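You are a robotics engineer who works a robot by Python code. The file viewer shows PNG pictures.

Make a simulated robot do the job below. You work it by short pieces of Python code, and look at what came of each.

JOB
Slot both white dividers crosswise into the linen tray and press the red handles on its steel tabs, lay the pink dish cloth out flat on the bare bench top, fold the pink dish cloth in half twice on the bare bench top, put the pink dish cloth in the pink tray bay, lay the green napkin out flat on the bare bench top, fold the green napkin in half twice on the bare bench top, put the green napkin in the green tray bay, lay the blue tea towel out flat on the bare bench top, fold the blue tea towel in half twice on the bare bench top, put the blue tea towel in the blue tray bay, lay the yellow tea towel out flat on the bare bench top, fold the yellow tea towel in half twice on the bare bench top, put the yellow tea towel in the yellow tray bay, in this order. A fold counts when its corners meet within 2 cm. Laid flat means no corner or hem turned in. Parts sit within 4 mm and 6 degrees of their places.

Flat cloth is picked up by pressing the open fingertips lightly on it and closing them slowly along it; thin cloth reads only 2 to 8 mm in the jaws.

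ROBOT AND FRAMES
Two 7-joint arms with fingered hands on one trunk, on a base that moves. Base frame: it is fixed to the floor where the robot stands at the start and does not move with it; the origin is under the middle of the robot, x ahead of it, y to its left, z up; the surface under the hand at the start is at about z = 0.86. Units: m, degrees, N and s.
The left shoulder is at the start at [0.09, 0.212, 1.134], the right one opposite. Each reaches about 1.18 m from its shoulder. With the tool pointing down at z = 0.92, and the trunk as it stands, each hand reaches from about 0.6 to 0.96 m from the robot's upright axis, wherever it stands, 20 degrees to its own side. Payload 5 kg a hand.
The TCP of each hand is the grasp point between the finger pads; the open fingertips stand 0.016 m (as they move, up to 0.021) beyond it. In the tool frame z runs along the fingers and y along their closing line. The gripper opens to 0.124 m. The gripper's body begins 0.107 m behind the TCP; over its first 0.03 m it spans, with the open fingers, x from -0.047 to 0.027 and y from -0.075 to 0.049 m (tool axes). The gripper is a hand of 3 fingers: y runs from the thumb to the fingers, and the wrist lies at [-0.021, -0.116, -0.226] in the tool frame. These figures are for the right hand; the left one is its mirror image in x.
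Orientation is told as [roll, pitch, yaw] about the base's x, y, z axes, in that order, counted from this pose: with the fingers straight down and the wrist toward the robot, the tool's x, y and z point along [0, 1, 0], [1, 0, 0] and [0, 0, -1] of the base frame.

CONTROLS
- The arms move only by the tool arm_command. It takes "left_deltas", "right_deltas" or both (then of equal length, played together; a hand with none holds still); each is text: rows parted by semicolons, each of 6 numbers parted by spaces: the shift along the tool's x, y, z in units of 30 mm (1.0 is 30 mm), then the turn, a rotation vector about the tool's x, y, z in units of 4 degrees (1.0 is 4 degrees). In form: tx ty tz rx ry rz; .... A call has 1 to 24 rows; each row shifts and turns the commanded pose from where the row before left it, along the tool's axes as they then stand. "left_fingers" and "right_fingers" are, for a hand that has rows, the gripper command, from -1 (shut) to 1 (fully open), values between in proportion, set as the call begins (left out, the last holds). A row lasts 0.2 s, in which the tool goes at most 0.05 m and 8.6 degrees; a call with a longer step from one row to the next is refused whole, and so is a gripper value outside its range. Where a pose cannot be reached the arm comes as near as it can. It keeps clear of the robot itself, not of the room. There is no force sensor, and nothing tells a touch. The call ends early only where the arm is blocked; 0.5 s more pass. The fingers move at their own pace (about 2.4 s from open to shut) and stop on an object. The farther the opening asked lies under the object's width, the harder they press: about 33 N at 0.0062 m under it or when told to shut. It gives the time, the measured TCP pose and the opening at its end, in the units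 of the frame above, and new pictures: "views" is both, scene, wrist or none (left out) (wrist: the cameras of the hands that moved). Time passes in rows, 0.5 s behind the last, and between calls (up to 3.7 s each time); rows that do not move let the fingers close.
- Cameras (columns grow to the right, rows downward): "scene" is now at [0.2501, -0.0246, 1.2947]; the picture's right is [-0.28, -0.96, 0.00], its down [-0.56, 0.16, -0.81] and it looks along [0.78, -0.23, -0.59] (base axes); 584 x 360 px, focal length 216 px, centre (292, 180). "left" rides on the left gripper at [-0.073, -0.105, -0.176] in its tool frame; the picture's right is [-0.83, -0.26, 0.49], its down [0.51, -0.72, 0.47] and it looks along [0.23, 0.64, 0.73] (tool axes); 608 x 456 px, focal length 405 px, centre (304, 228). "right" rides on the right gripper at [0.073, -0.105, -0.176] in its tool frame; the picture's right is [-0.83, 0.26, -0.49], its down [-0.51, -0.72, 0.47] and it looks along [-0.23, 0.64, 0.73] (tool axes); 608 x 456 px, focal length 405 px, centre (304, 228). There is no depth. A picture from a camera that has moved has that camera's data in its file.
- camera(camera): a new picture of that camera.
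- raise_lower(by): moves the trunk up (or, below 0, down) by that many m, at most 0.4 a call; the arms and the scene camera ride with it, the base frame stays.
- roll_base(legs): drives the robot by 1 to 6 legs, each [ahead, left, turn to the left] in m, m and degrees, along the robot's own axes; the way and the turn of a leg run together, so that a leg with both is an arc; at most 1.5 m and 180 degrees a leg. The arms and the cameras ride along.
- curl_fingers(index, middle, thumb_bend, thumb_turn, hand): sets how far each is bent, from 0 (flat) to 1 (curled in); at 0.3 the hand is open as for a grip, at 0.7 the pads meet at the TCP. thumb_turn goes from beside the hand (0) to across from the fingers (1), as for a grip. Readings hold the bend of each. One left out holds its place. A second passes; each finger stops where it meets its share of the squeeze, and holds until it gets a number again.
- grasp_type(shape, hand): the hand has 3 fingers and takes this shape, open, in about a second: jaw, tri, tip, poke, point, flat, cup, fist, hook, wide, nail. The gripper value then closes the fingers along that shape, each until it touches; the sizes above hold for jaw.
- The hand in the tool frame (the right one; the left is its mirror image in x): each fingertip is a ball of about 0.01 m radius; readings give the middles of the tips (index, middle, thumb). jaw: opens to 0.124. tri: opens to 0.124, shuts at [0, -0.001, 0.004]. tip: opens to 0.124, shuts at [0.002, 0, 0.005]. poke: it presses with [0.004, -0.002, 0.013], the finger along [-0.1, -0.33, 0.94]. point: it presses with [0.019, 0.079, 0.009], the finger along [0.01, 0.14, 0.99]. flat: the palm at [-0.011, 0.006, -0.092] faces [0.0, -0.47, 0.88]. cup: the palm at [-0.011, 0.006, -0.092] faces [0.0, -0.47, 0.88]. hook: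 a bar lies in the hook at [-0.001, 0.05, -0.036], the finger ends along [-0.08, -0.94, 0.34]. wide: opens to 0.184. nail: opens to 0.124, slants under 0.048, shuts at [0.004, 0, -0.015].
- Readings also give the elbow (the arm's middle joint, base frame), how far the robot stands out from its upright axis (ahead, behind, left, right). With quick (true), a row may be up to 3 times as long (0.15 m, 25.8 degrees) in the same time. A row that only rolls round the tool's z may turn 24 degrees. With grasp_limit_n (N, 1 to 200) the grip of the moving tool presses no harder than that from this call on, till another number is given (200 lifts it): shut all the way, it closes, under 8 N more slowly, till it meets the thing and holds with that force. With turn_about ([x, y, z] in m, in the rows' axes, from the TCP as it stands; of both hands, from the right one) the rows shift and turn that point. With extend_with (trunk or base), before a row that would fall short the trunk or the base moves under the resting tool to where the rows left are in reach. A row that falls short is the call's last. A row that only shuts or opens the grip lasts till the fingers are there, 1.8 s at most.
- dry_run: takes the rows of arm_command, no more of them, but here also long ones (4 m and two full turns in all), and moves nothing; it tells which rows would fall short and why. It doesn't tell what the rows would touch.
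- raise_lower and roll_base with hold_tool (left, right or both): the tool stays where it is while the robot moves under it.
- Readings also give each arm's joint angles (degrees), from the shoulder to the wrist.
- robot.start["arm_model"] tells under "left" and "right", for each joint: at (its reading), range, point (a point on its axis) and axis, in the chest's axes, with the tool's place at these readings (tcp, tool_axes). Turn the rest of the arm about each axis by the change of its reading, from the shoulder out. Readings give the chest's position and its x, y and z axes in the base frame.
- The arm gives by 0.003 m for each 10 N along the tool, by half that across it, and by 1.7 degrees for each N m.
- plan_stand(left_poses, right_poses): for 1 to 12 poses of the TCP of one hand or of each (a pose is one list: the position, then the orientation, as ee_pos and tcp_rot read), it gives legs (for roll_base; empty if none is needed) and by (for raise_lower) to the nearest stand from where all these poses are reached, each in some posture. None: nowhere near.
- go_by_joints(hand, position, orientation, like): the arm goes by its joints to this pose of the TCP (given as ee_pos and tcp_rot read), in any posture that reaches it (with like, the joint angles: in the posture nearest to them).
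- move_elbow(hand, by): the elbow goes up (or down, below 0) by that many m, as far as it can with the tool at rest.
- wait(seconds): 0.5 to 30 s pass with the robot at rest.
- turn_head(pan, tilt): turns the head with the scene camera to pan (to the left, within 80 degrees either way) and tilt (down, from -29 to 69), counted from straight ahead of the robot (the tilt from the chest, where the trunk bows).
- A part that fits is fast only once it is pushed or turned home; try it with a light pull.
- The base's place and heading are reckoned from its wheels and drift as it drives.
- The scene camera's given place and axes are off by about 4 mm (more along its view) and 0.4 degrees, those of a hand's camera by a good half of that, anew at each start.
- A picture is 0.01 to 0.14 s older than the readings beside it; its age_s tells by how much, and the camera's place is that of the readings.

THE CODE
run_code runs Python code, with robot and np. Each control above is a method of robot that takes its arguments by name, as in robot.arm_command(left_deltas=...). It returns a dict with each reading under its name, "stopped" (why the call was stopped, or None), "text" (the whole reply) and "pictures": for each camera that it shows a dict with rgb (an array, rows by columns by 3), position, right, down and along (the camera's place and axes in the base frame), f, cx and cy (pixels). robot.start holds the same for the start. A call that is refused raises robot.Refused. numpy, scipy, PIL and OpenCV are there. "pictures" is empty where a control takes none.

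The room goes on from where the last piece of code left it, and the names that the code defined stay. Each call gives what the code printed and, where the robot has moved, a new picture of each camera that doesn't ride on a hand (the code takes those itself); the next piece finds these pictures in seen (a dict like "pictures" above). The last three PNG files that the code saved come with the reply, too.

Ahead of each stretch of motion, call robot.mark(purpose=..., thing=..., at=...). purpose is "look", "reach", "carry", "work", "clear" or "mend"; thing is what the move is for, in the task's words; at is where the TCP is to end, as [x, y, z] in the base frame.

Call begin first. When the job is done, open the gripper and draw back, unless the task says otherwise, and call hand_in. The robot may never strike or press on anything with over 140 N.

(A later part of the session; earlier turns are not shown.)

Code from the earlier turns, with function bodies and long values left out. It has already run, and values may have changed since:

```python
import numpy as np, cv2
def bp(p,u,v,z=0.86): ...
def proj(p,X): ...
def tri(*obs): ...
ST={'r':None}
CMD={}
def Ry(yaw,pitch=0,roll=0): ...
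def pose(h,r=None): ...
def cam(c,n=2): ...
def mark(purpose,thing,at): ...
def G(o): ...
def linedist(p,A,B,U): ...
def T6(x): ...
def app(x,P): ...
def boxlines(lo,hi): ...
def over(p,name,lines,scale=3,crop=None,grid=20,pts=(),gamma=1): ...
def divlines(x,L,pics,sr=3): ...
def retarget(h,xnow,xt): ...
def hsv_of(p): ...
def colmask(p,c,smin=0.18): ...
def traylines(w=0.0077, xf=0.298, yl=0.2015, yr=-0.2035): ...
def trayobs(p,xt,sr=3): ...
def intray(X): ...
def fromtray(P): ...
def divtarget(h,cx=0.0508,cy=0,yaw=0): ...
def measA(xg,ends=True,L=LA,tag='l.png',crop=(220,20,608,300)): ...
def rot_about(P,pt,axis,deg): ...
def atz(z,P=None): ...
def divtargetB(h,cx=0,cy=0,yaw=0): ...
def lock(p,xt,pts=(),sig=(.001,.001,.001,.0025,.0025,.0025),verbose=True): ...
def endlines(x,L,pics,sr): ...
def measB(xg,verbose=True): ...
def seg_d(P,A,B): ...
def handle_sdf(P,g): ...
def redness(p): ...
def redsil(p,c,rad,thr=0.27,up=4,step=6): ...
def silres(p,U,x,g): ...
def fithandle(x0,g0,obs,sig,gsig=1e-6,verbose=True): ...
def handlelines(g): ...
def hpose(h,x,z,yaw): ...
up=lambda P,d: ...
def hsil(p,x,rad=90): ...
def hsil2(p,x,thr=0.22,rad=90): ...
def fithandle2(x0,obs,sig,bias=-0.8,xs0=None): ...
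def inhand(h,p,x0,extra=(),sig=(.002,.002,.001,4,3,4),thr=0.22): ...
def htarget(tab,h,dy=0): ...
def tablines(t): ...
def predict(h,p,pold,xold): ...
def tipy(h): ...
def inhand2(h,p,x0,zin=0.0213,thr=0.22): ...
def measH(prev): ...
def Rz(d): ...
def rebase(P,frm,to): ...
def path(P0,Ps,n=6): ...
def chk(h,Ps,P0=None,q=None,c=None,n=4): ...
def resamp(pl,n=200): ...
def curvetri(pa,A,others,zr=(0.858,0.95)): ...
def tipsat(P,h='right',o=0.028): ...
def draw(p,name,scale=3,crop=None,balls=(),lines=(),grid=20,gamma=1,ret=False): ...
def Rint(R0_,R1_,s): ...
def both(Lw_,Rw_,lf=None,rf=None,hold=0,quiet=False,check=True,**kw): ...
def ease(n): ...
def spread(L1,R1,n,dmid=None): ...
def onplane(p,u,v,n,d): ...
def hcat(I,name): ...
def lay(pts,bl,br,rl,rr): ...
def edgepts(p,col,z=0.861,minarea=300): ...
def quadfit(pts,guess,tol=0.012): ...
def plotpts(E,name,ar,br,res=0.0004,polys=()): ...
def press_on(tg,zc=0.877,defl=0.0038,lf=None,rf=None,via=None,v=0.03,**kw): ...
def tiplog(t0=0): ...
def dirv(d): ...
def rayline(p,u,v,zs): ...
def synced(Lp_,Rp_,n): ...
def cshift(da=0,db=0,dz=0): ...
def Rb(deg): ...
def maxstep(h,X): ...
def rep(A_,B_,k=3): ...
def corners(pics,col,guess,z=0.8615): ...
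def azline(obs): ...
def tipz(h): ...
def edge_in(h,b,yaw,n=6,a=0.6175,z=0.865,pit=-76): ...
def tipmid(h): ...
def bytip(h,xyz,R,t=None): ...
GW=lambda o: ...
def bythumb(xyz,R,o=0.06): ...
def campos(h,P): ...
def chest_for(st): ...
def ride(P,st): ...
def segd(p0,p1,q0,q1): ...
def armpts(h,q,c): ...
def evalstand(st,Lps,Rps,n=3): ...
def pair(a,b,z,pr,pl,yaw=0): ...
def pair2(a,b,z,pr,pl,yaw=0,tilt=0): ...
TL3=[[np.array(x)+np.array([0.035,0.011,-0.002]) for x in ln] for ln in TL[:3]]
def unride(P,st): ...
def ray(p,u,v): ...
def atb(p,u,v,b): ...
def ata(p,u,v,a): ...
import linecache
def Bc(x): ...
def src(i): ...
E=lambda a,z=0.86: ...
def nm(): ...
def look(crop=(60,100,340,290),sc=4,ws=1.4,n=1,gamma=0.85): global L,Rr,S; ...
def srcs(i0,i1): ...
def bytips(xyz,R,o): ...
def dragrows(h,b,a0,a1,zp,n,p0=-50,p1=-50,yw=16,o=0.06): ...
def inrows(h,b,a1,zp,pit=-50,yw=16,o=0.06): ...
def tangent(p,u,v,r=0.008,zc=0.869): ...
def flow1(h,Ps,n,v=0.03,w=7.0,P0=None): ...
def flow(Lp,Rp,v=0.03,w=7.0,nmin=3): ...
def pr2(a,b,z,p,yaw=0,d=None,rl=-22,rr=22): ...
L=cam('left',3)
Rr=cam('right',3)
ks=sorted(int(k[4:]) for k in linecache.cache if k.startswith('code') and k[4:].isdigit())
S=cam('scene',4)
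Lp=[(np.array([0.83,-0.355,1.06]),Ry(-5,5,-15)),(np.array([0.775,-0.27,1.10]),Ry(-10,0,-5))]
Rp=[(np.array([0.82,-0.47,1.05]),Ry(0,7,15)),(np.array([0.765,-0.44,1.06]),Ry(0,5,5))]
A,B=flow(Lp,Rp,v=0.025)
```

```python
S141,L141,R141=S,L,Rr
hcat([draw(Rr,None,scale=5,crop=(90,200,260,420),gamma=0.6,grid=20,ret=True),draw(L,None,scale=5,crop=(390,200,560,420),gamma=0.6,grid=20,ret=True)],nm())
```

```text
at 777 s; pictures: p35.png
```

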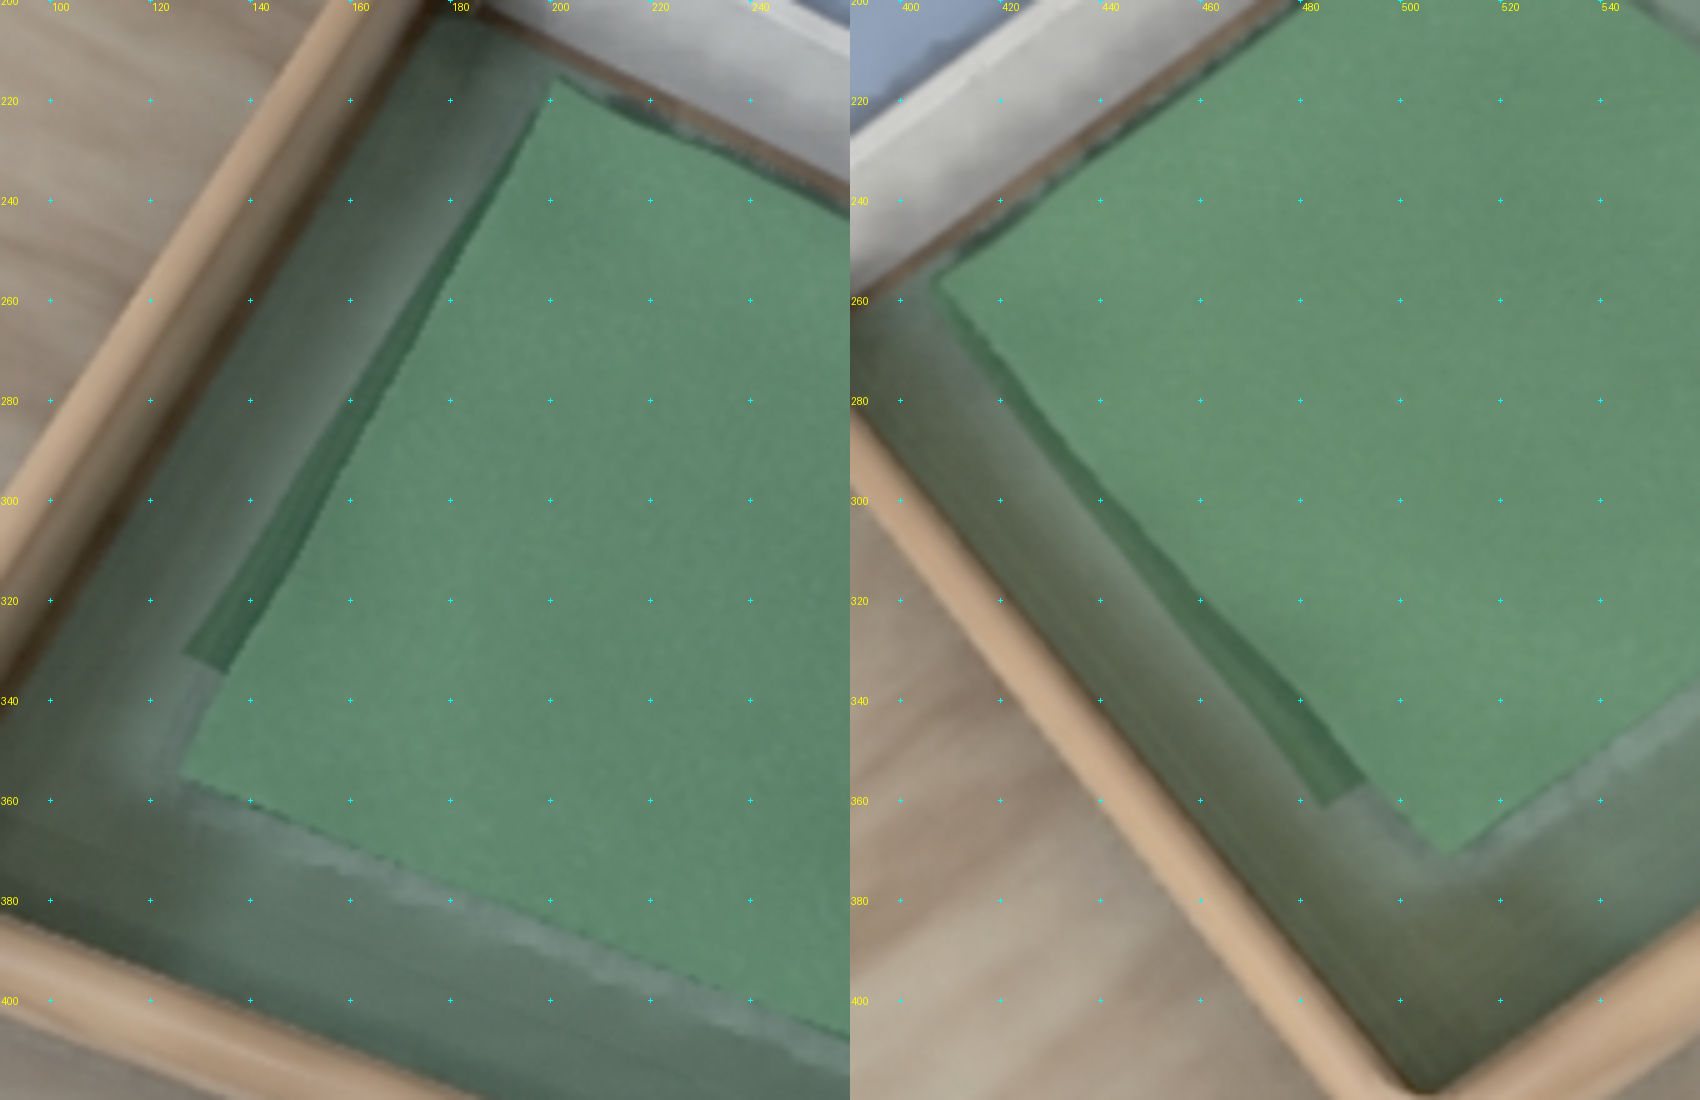

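```python
t1=tri((Rr,125.5,355),(L,510,371)); t2=tri((Rr,126.5,330),(L,485,361.5)); t3=tri((Rr,201.5,215),(L,406.5,256))
print(t1,t2,t3)
for z1,z2 in [(0.876,0.868),(0.872,0.868)]:
    a1,a2=bp(Rr,125.5,355,z1),bp(Rr,126.5,330,z2); b1,b2=bp(L,510,371,z1),bp(L,485,361.5,z2)
    print(np.round(a1-a2,4),np.linalg.norm(a1-a2),np.round(b1-b2,4),np.linalg.norm(b1-b2))
print(np.round(bp(L,518,175,0.876),4),np.round(bp(Rr,281,413,0.876),4))
```

```text
(array([ 0.746 , -0.3585,  0.8754]), [array([ 0.3, -0.7]), array([0.6, 0.6])]) (array([ 0.7659, -0.348 ,  0.8669]), [array([ 0.1, -0.3]), array([0.2, 0.3])]) (array([ 0.8932, -0.3543,  0.8841]), [array([ 0.1, -0.1]), array([0.1, 0.2])])
[-0.0201 -0.0104  0.008 ] 0.024054049373499597 [-0.0194 -0.0105  0.008 ] 0.02344971065019709
[-0.0194 -0.0102  0.004 ] 0.022263472861980278 [-0.0186 -0.011   0.004 ] 0.02196515538404833
[ 0.9006 -0.5067  0.876 ] [ 0.7527 -0.5018  0.876 ]
at 777 s; pictures: none, as the robot has not moved
```

```python
mark('mend','green napkin',[0.831,-0.408,0.888])
c0=np.array([0.815,-0.415]); Rq=Ry(2,-0.8,0)
_,B=flow(None,[(np.r_[0.80,-0.425,0.97],Ry(1,1,1)),(np.r_[c0,0.905],Rq)],v=0.03); rep(None,B,20)
print([round(float(np.linalg.norm(campos('left',CMD['left'])-campos('right',y))),3) for y in B])
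r=both(None,B,rf=G(0.05),quiet=True)
e=pose('right')[0]-CMD['right'][0]; print(np.round(e*1000,1),np.round(tipz('right'),4).tolist())
dz=np.mean([t[2] for t in tipz('right')])-0.884; zp=0.905-dz; print(zp)
B=[(np.r_[c0,zp+0.006],Rq),(np.r_[c0,zp],Rq),(np.r_[c0,zp],Rq)]+[(np.r_[c0+s*np.array([0.016,0.007]),zp],Ry(2-5*s,-0.8,0)) for s in ease(6)]
r=both(None,B); print(np.round(tipz('right'),4).tolist())
L=cam('left',2); Rr=cam('right',2)
hcat([draw(L,None,scale=4,crop=(380,150,608,430),gamma=0.6,grid=20,ret=True),draw(Rr,None,scale=1.5,gamma=0.6,grid=40,ret=True)],nm())
```

```text
right step (np.float64(0.025), np.float64(1.5)) [[114, 43, -59, 97, 77, -83, 24], [105, 41, -64, 99, 63, -70, 24]] e 0.0
[0.086, 0.095, 0.111, 0.132, 0.155, 0.177, 0.196, 0.21]
[ 0.9  1.  -1.6] [[0.8508, -0.404, 0.8987], [0.8518, -0.4287, 0.8991], [0.7817, -0.4153, 0.8996]]
0.8898666666666667
t 781.5 stopped: None base [  0.128    0.0651 -27.4   ] chest z 1.1457
  left [ 0.7751 -0.2678  1.0986] [ -4.9  -0.2 -10.1] open 0.0412 elb [0.77 0.22 1.26] q [141  32 -87 110  70 -96  95] err [ 0.1  2.2 -1.4]
  right [ 0.8325 -0.408   0.8894] [-0.2 -1.  -3.1] open 0.05 elb [ 0.31 -0.58  1.02] q [104  39 -65  98  57 -71  30] err [ 1.5 -0.  -0.5]
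[[0.8682, -0.4011, 0.8848], [0.867, -0.4258, 0.8853], [0.7984, -0.4063, 0.8855]]
at 781 s; pictures: scene, p36.png
```

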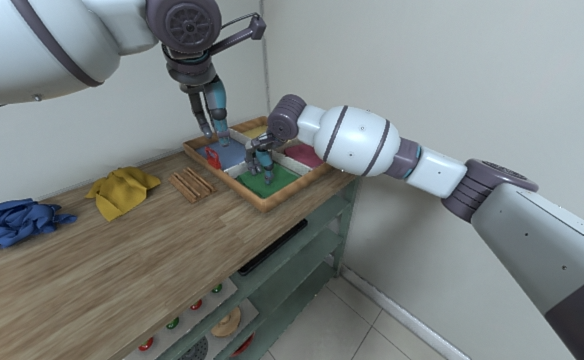

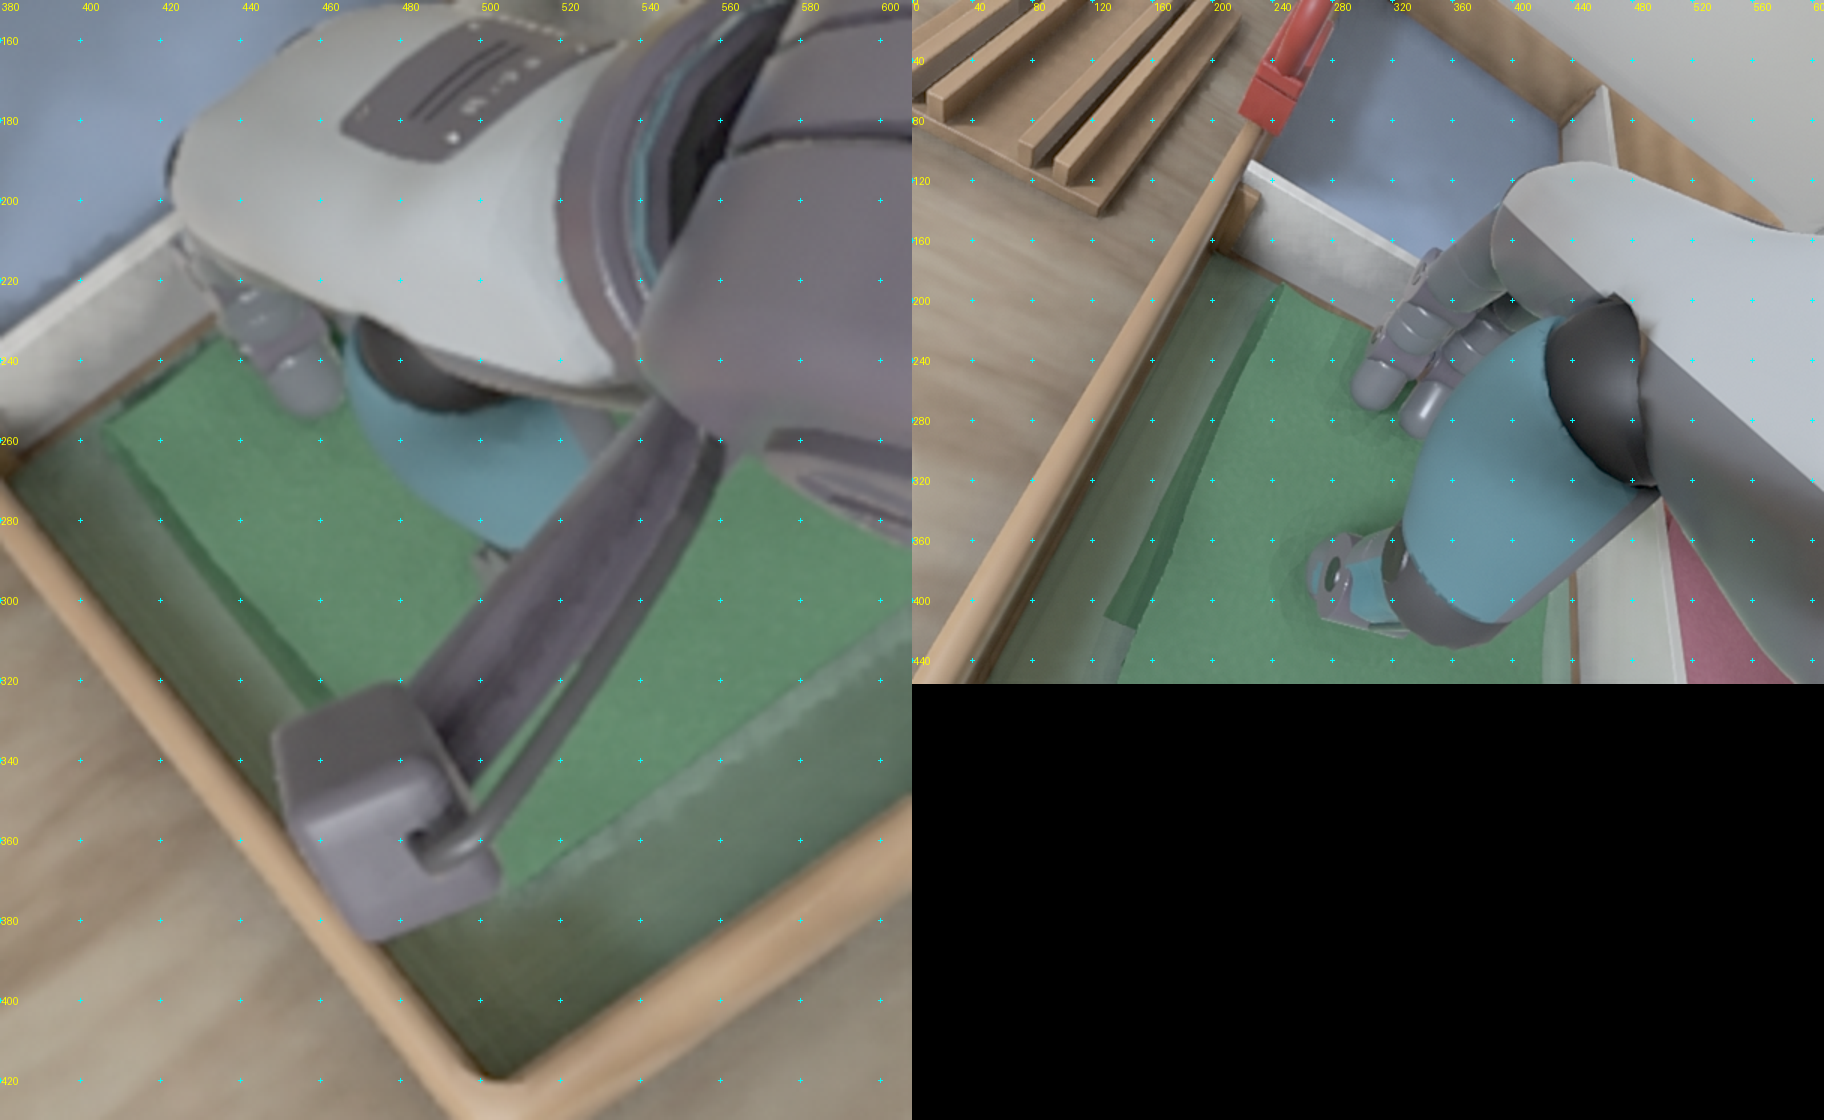

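```python
print('lower',np.round(bp(Rr,127,412,0.867),4),'spineL',np.round(bp(Rr,247,189,0.884),4))
z2=zp-0.0042
B=[(np.r_[c0+s*np.array([0.016,0.007]),z],Ry(2-5*s,-0.8,0)) for s,z in [(0.75,zp+0.003),(0.3,zp+0.004),(0,zp+0.002),(0,z2),(0,z2)]]+[(np.r_[c0+s*np.array([0.012,0.005]),z2],Ry(2-4*s,-0.8,0)) for s in ease(5)]
r=both(None,B); print(np.round(tipz('right'),4).tolist())
L=cam('left',2); Rr=cam('right',2)
hcat([draw(L,None,scale=3,crop=(380,150,608,430),gamma=0.6,grid=20,ret=True),draw(Rr,None,scale=3,crop=(80,160,460,456),gamma=0.6,grid=20,ret=True)],nm())
```

```text
lower [ 0.7652 -0.3471  0.867 ] spineL [ 0.893  -0.3532  0.884 ]
t 783.9 stopped: None base [  0.128    0.0651 -27.4   ] chest z 1.1447
  left [ 0.7753 -0.2678  1.0986] [ -4.9  -0.2 -10.1] open 0.0412 elb [0.77 0.22 1.26] q [141  32 -86 110  70 -96  95] err [ 0.3  2.2 -1.4]
  right [ 0.8269 -0.411   0.8856] [ 0.2 -0.6 -1.9] open 0.0505 elb [ 0.3  -0.59  1.01] q [104  40 -66  98  59 -70  29] err [-0.1 -1.  -0.1]
[[0.8625, -0.4032, 0.8808], [0.8619, -0.4279, 0.8811], [0.7914, -0.4102, 0.8831]]
at 784 s; pictures: scene, p37.png
```

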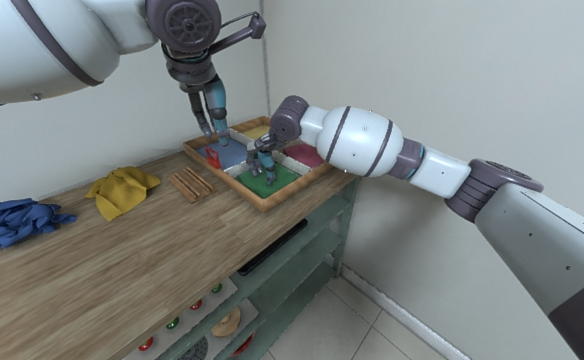

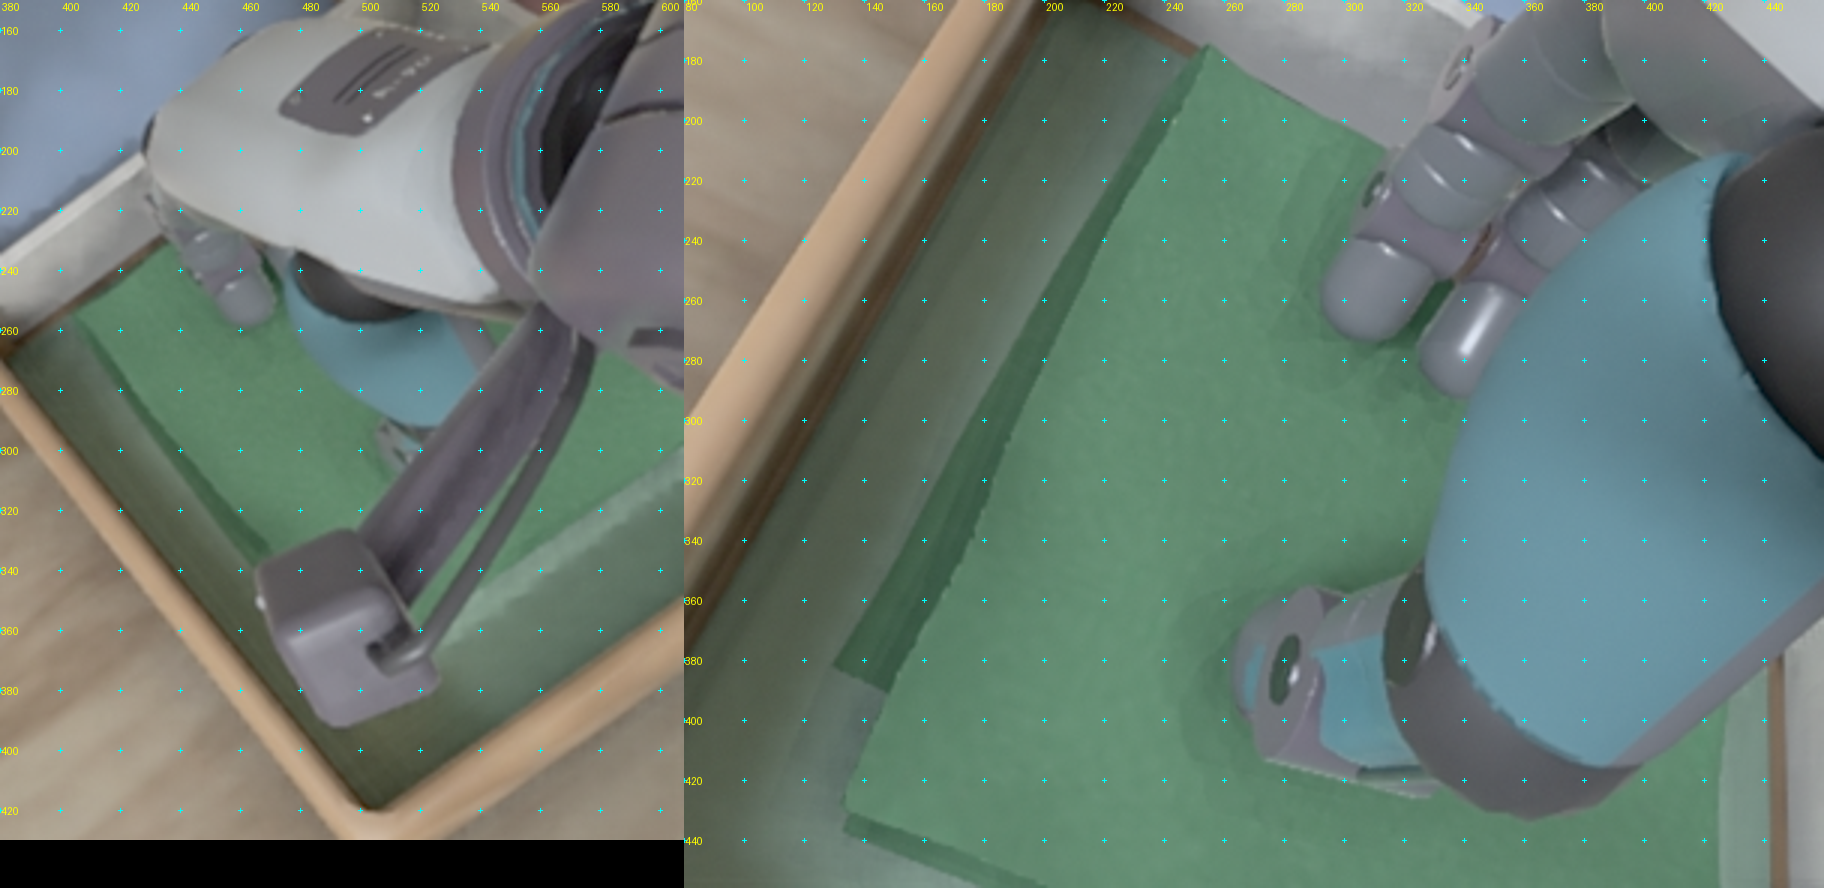

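```python
R142=Rr
for n_,u,v,z in [('lower',129.5,381.5,0.867),('top',133.5,430,0.8755),('third',132.5,436.5,0.872),('spineL',254,175,0.884)]:
    print(n_,np.round(bp(Rr,u,v,z),4))
Rr=cam('right',6)
draw(Rr,nm(),scale=10,crop=(100,350,230,456),gamma=0.6,grid=10)
```

```text
lower [ 0.7689 -0.3457  0.867 ]
top [ 0.7514 -0.355   0.8755]
third [ 0.7497 -0.3561  0.872 ]
spineL [ 0.8966 -0.3544  0.884 ]
at 784 s; pictures: p38.png
```

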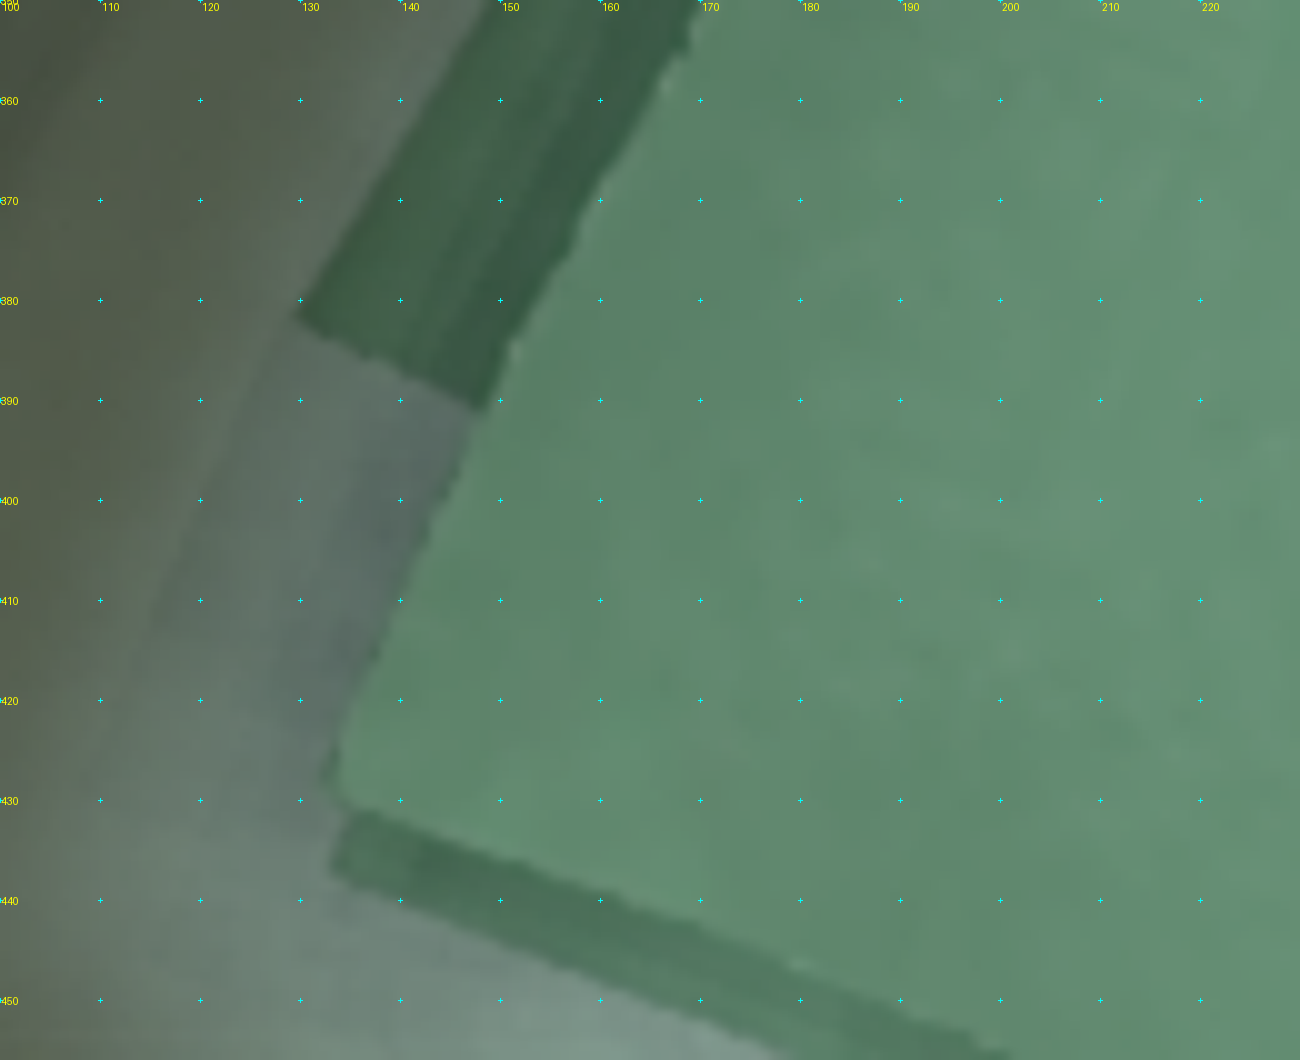

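```python
print(tri((R141,66,374),(L141,505,420)))
print('wall top inner',[np.round(bp(R141,u,v,0.910),4).tolist() for u,v in [(62,371),(124,272),(186,176)]])
print('floor edge',[np.round(bp(R142,u,v,0.866),4).tolist() for u,v in [(82,372),(140,267),(200,165)]])
print(TL3)
print(ST['r']['right_fingertips'])
def thp(xy,z,yaw,pit,o): return bythumb([xy[0],xy[1],z],Ry(yaw,pit,0),o)
P=thp((0.779,-0.346),0.875,-24,-4.5,0.042); print(np.round(P[0],4),np.round(tipsat(P,'right',0.042),4),np.round(campos('right',P),3))
rep(None,[P])
draw(R141,nm(),scale=4,crop=(40,150,340,430),gamma=0.6,grid=20,balls=tipsat(P,'right',0.042),lines=[[(0.72,-0.322,0.91),(0.92,-0.322,0.91)],[(0.72,-0.322,0.866),(0.92,-0.322,0.866)]])
```

```text
(array([ 0.7163, -0.3283,  0.8854]), [array([ 0.8, -1.8]), array([1.4, 1.5])])
wall top inner [[0.7131, -0.3287, 0.91], [0.7959, -0.3263, 0.91], [0.9089, -0.3245, 0.91]]
floor edge [[0.7658, -0.327, 0.866], [0.8191, -0.3249, 0.866], [0.8981, -0.3238, 0.866]]
[[array([ 0.72 , -0.322,  0.91 ]), array([ 1.222, -0.322,  0.91 ]), array([ 1.222, -0.733,  0.91 ]), array([ 0.72 , -0.733,  0.91 ]), array([ 0.72 , -0.322,  0.91 ])], [array([ 0.72 , -0.527,  0.91 ]), array([ 1.222, -0.527,  0.91 ])], [array([ 0.921, -0.322,  0.91 ]), array([ 0.921, -0.733,  0.91 ])]]
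[[0.0089, 0.0352, 0.0052], [-0.0158, 0.0354, 0.0048], [-0.0004, -0.0356, 0.0021]]
[ 0.8079 -0.3589  0.8805] [[ 0.8398 -0.3643  0.8779]
 [ 0.83   -0.3862  0.8779]
 [ 0.779  -0.346   0.875 ]] [ 0.729 -0.244  1.048]
right step (np.float64(0.055), np.float64(22.3)) [[103, 37, -68, 109, 40, -84, 61], [103, 37, -68, 109, 40, -84, 61]] e 0.0
at 784 s; pictures: p39.png
```

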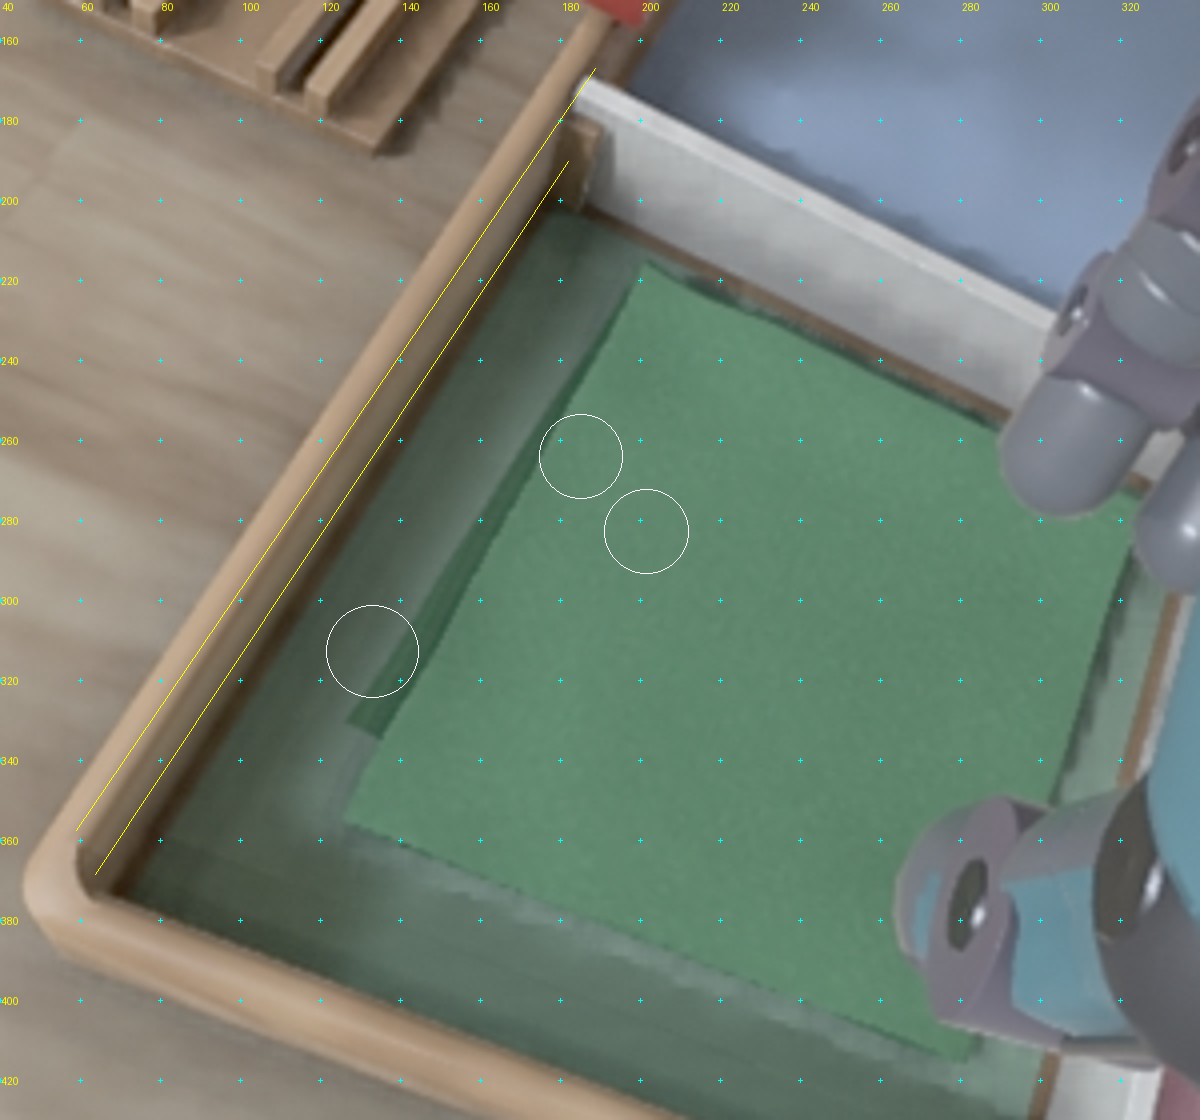

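```python
def thp(xy,z,yaw,pit,o,roll=7): return bythumb([xy[0],xy[1],z],Ry(yaw,pit,roll),o)
o=0.042
P=thp((0.779,-0.3465),0.875,-18,-6.5,o); print(np.round(P[0],4),np.round(tipsat(P,'right',o),4),np.round(campos('right',P),3))
p,Rq=CMD['right']
Rp=[(p+[0,0,0.012],Rq),thp((0.783,-0.375),0.905,-10,-4,o,4),thp((0.779,-0.349),0.896,-18,-6.5,o),thp((0.779,-0.3475),0.886,-18,-6.5,o)]
Lp=[(np.array([0.755,-0.16,1.11]),Ry(-14,0,-5)),(np.array([0.735,-0.04,1.10]),Ry(-20,0,-5))]
A,B=flow(Lp,Rp,v=0.03); rep(A,B,20)
print([round(float(np.linalg.norm(campos('left',x)-campos('right',y))),3) for x,y in zip(A,B)])
mark('mend','green napkin',P[0])
r=both(A,B,rf=G(o)); print(np.round(tipz('right'),4).tolist())
Rr=cam('right',3); T=tipz('right')
draw(Rr,nm(),scale=4,crop=(150,160,460,456),gamma=0.6,grid=20,balls=[np.r_[T[2][:2],0.867,0.002],np.r_[T[1][:2],0.876,0.002],np.r_[T[0][:2],0.876,0.002]])
```

```text
[ 0.8088 -0.3566  0.8816] [[ 0.8412 -0.3581  0.8811]
 [ 0.8341 -0.3809  0.8782]
 [ 0.779  -0.3465  0.875 ]] [ 0.706 -0.269  1.052]
left step (np.float64(0.029), np.float64(1.4)) [[141, 34, -86, 112, 71, -96, 94], [142, 63, -81, 135, 78, -91, 80]] e 0.0
right step (np.float64(0.012), np.float64(2.9)) [[105, 40, -65, 99, 59, -70, 30], [100, 40, -64, 110, 45, -74, 57]] e 0.0001
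[0.23, 0.231, 0.235, 0.242, 0.25, 0.26, 0.272, 0.287, 0.303, 0.317]
t 786.6 stopped: None base [  0.1248   0.0653 -27.6   ] chest z 1.1447
  left [ 0.7347 -0.0417  1.1005] [ -4.9  -0.2 -20. ] open 0.041 elb [0.7  0.46 1.22] q [142  63 -81 135  78 -91  80] err [-0.3 -1.7  0.5]
  right [ 0.8091 -0.3581  0.891 ] [  7.   -6.3 -17.9] open 0.0407 elb [ 0.3  -0.58  0.99] q [100  40 -64 110  45 -74  56] err [ 0.2 -0.5 -1.6]
[[0.8409, -0.3591, 0.8896], [0.8355, -0.381, 0.888], [0.7794, -0.3479, 0.8834]]
at 787 s; pictures: scene, p0.png
```

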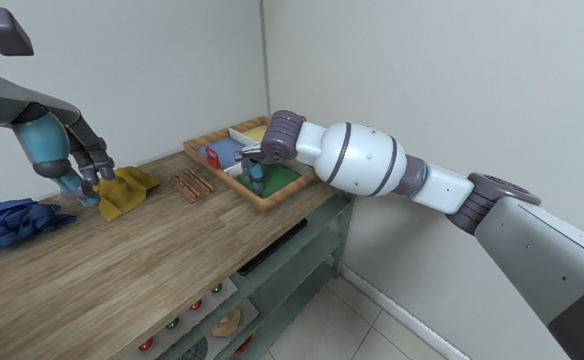

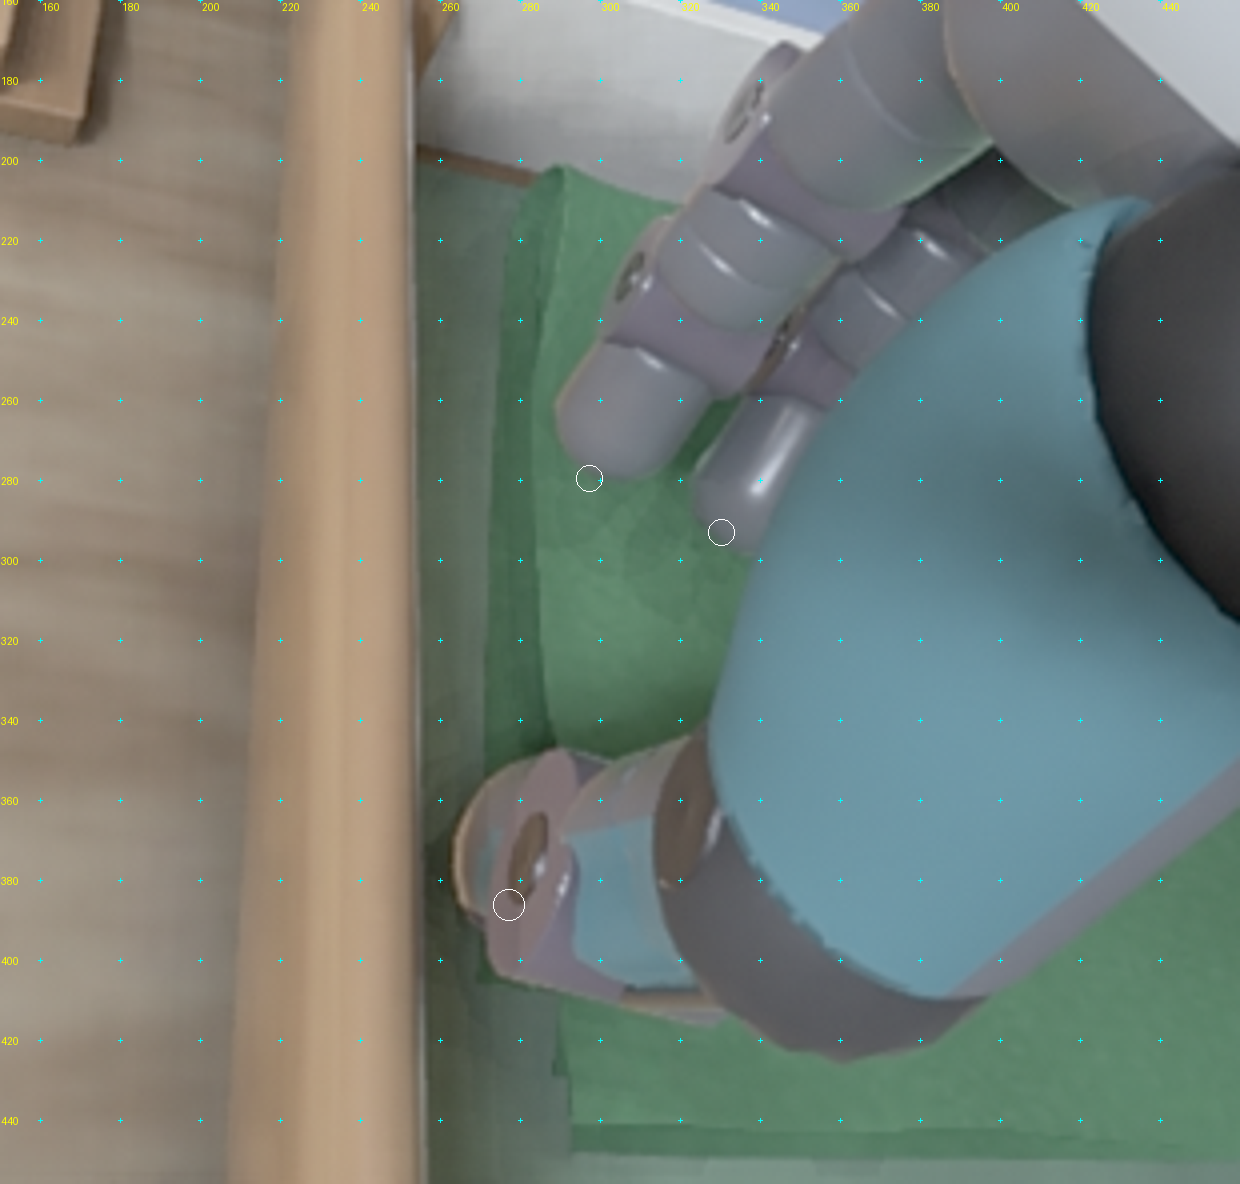

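```python
Rr=cam('right',8); R143=Rr
draw(Rr,nm(),scale=12,crop=(245,380,355,456),gamma=0.6,grid=10)
for n_,u,v,z in [('lower',269,405.5,0.867),('notch',288.5,428.5,0.870),('top',293,441,0.8755),('third',293,447.5,0.872)]:
    print(n_,np.round(bp(Rr,u,v,z),4))
```

```text
lower [ 0.7697 -0.3433  0.867 ]
notch [ 0.7587 -0.352   0.87  ]
top [ 0.7521 -0.3516  0.8755]
third [ 0.7502 -0.353   0.872 ]
at 787 s; pictures: p1.png
```

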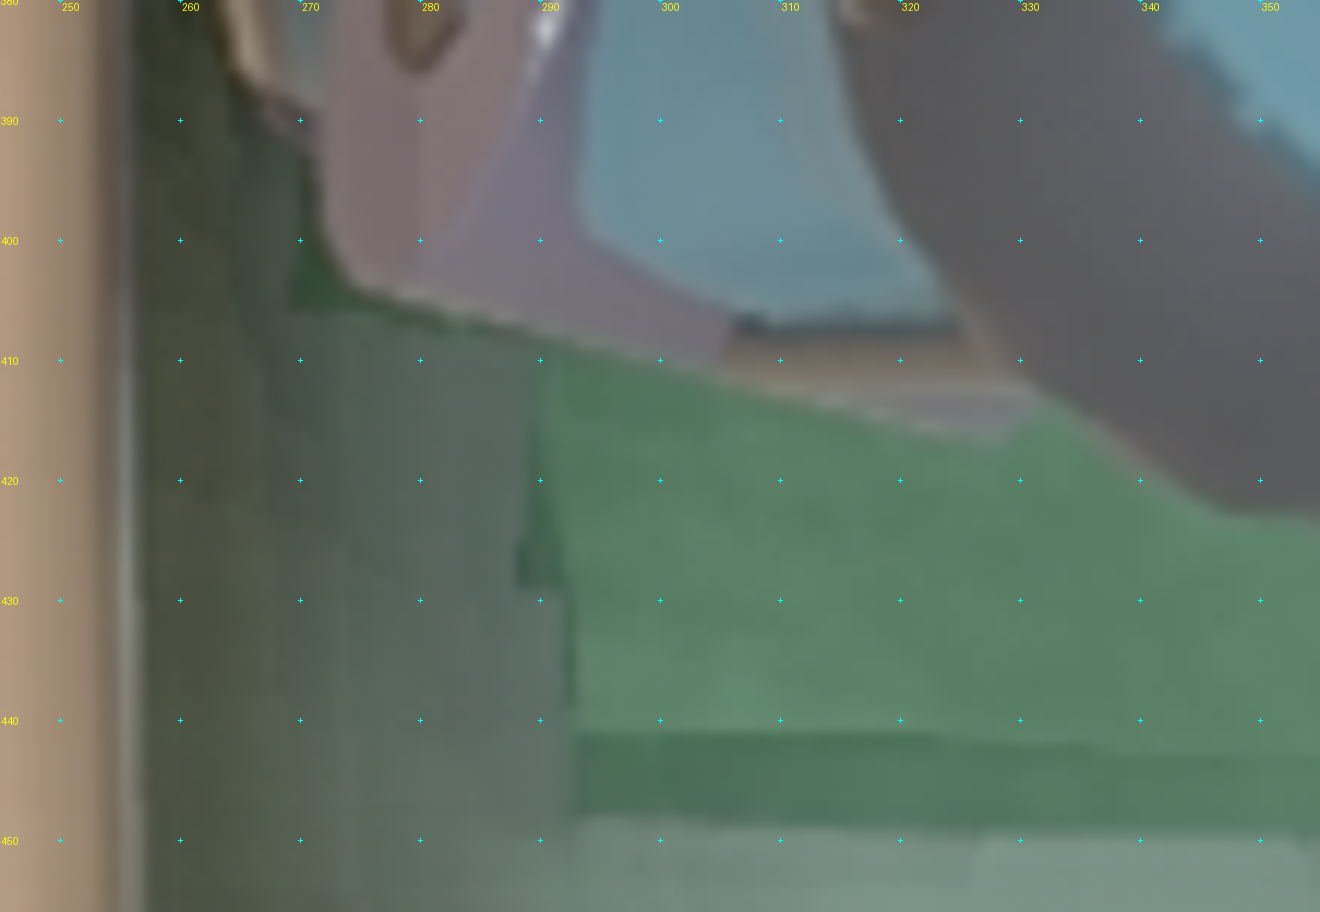

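```python
o=0.042
B=[thp((0.779,-0.3445),z,-18,-6.5,o) for z in (0.882,0.8775,0.8775)]
r=both(None,B,quiet=True); print(np.round(tipz('right'),4).tolist())
o2=0.064
B=[thp((0.779-0.007*s,-0.3445-0.001*s),0.8775,-18+3*s,-6.5+1.3*s,o+(o2-o)*s) for s in (0.6,1,1)]
print(np.round(tipsat(B[-1],'right',o2),4))
r=both(None,B,rf=G(o2),quiet=True); print(np.round(tipz('right'),4).tolist())
Rr=cam('right',6)
draw(Rr,nm(),scale=4,crop=(150,160,460,456),gamma=0.6,grid=20)
```

```text
[[0.84, -0.355, 0.8844], [0.8346, -0.3768, 0.8829], [0.7792, -0.3438, 0.8788]]
[[ 0.856  -0.3595  0.8842]
 [ 0.8501 -0.3826  0.8813]
 [ 0.772  -0.3455  0.8775]]
[[0.8552, -0.3602, 0.8868], [0.8486, -0.3819, 0.8824], [0.7672, -0.3445, 0.8784]]
at 788 s; pictures: scene, p2.png
```

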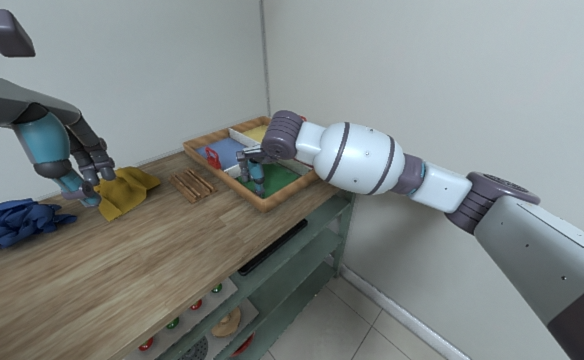

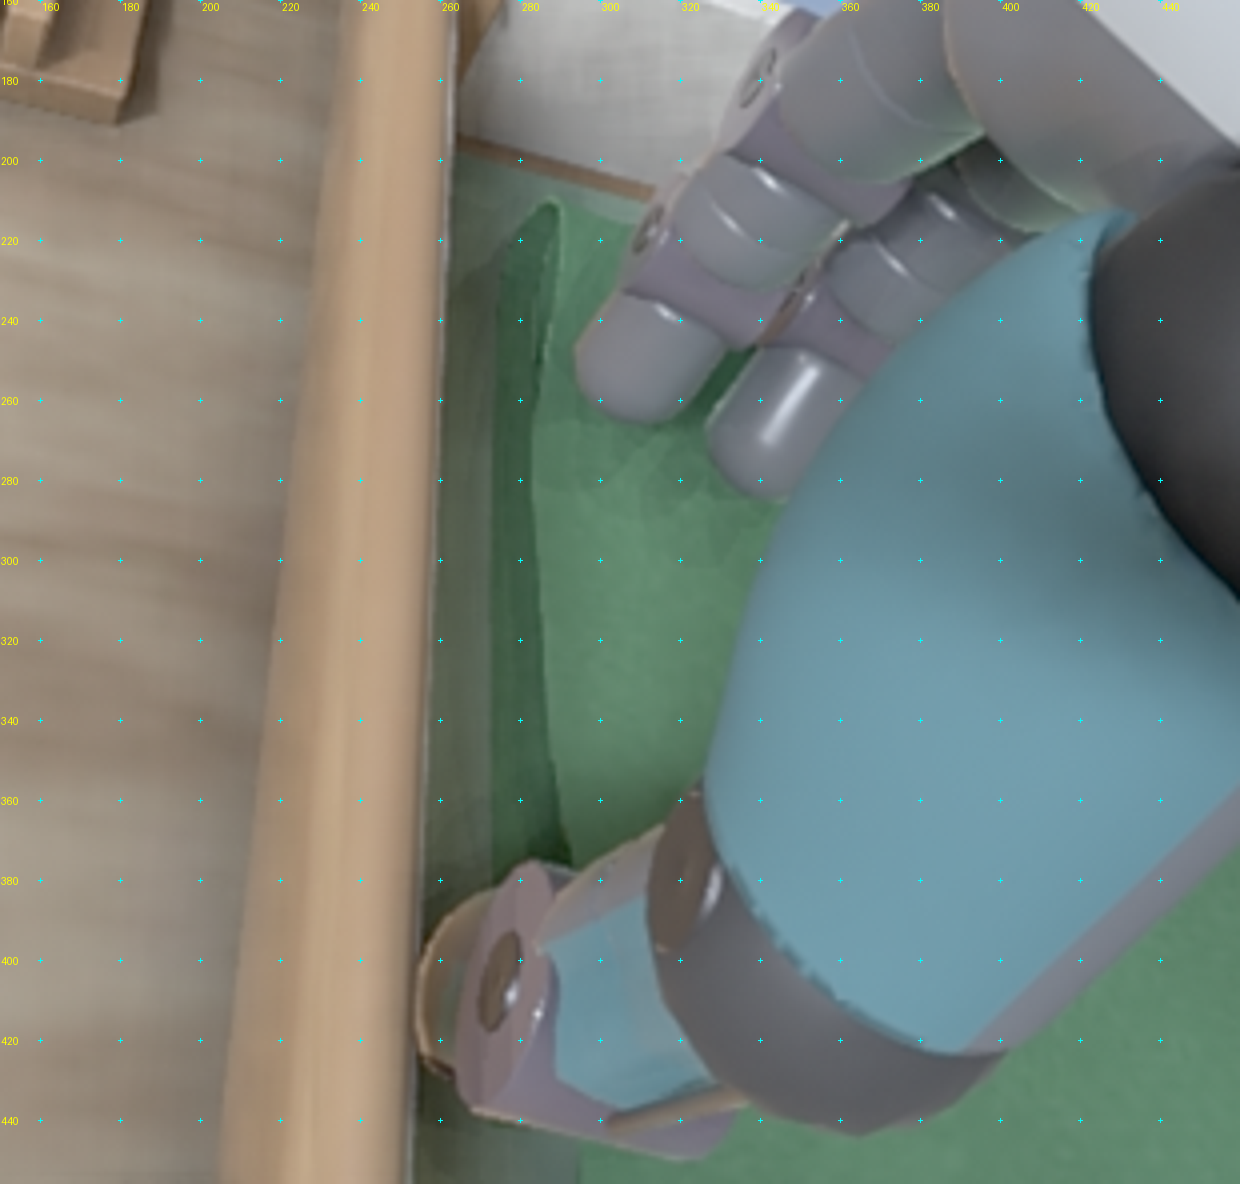

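```python
print('spineL',np.round(bp(Rr,287,210,0.884),4))
p,Rq=CMD['right']
mark('clear','green napkin',[0.775,-0.385,0.96])
B=[(p+[0,0,0.008],Rq),(p+[-0.002,-0.004,0.024],Rq),(p+[-0.012,-0.014,0.045],Ry(-13,-2,7)),(p+[-0.028,-0.024,0.063],Ry(-11,1,6)),(p+[-0.038,-0.029,0.072],Ry(-10,3,6))]
r=both(None,B)
Rr=cam('right',8); R144=Rr
uv=np.array(proj(Rr,np.array([0.75,-0.35,0.87]))).ravel(); print(uv)
u0,v0=int(uv[0]),int(uv[1])
hcat([draw(Rr,None,scale=10,crop=(u0-40,v0-50,u0+50,min(456,v0+40)),gamma=0.6,grid=10,ret=True),draw(Rr,None,scale=1.5,gamma=0.7,grid=40,ret=True)],nm())
```

```text
spineL [ 0.8846 -0.3459  0.884 ]
t 789.7 stopped: None base [  0.1248   0.0654 -27.6   ] chest z 1.1478
  left [ 0.7349 -0.0416  1.1004] [ -4.8  -0.2 -19.9] open 0.041 elb [0.7  0.46 1.22] q [142  63 -81 135  78 -91  80] err [-0.1 -1.6  0.4]
  right [ 0.7747 -0.3865  0.9579] [  6.1   2.8 -10.2] open 0.0627 elb [ 0.29 -0.6   1.04] q [106  42 -61 106  64 -80  42] err [-0.3 -0.6  1.5]
[196.4257 378.8042]
at 790 s; pictures: scene, p3.png
```

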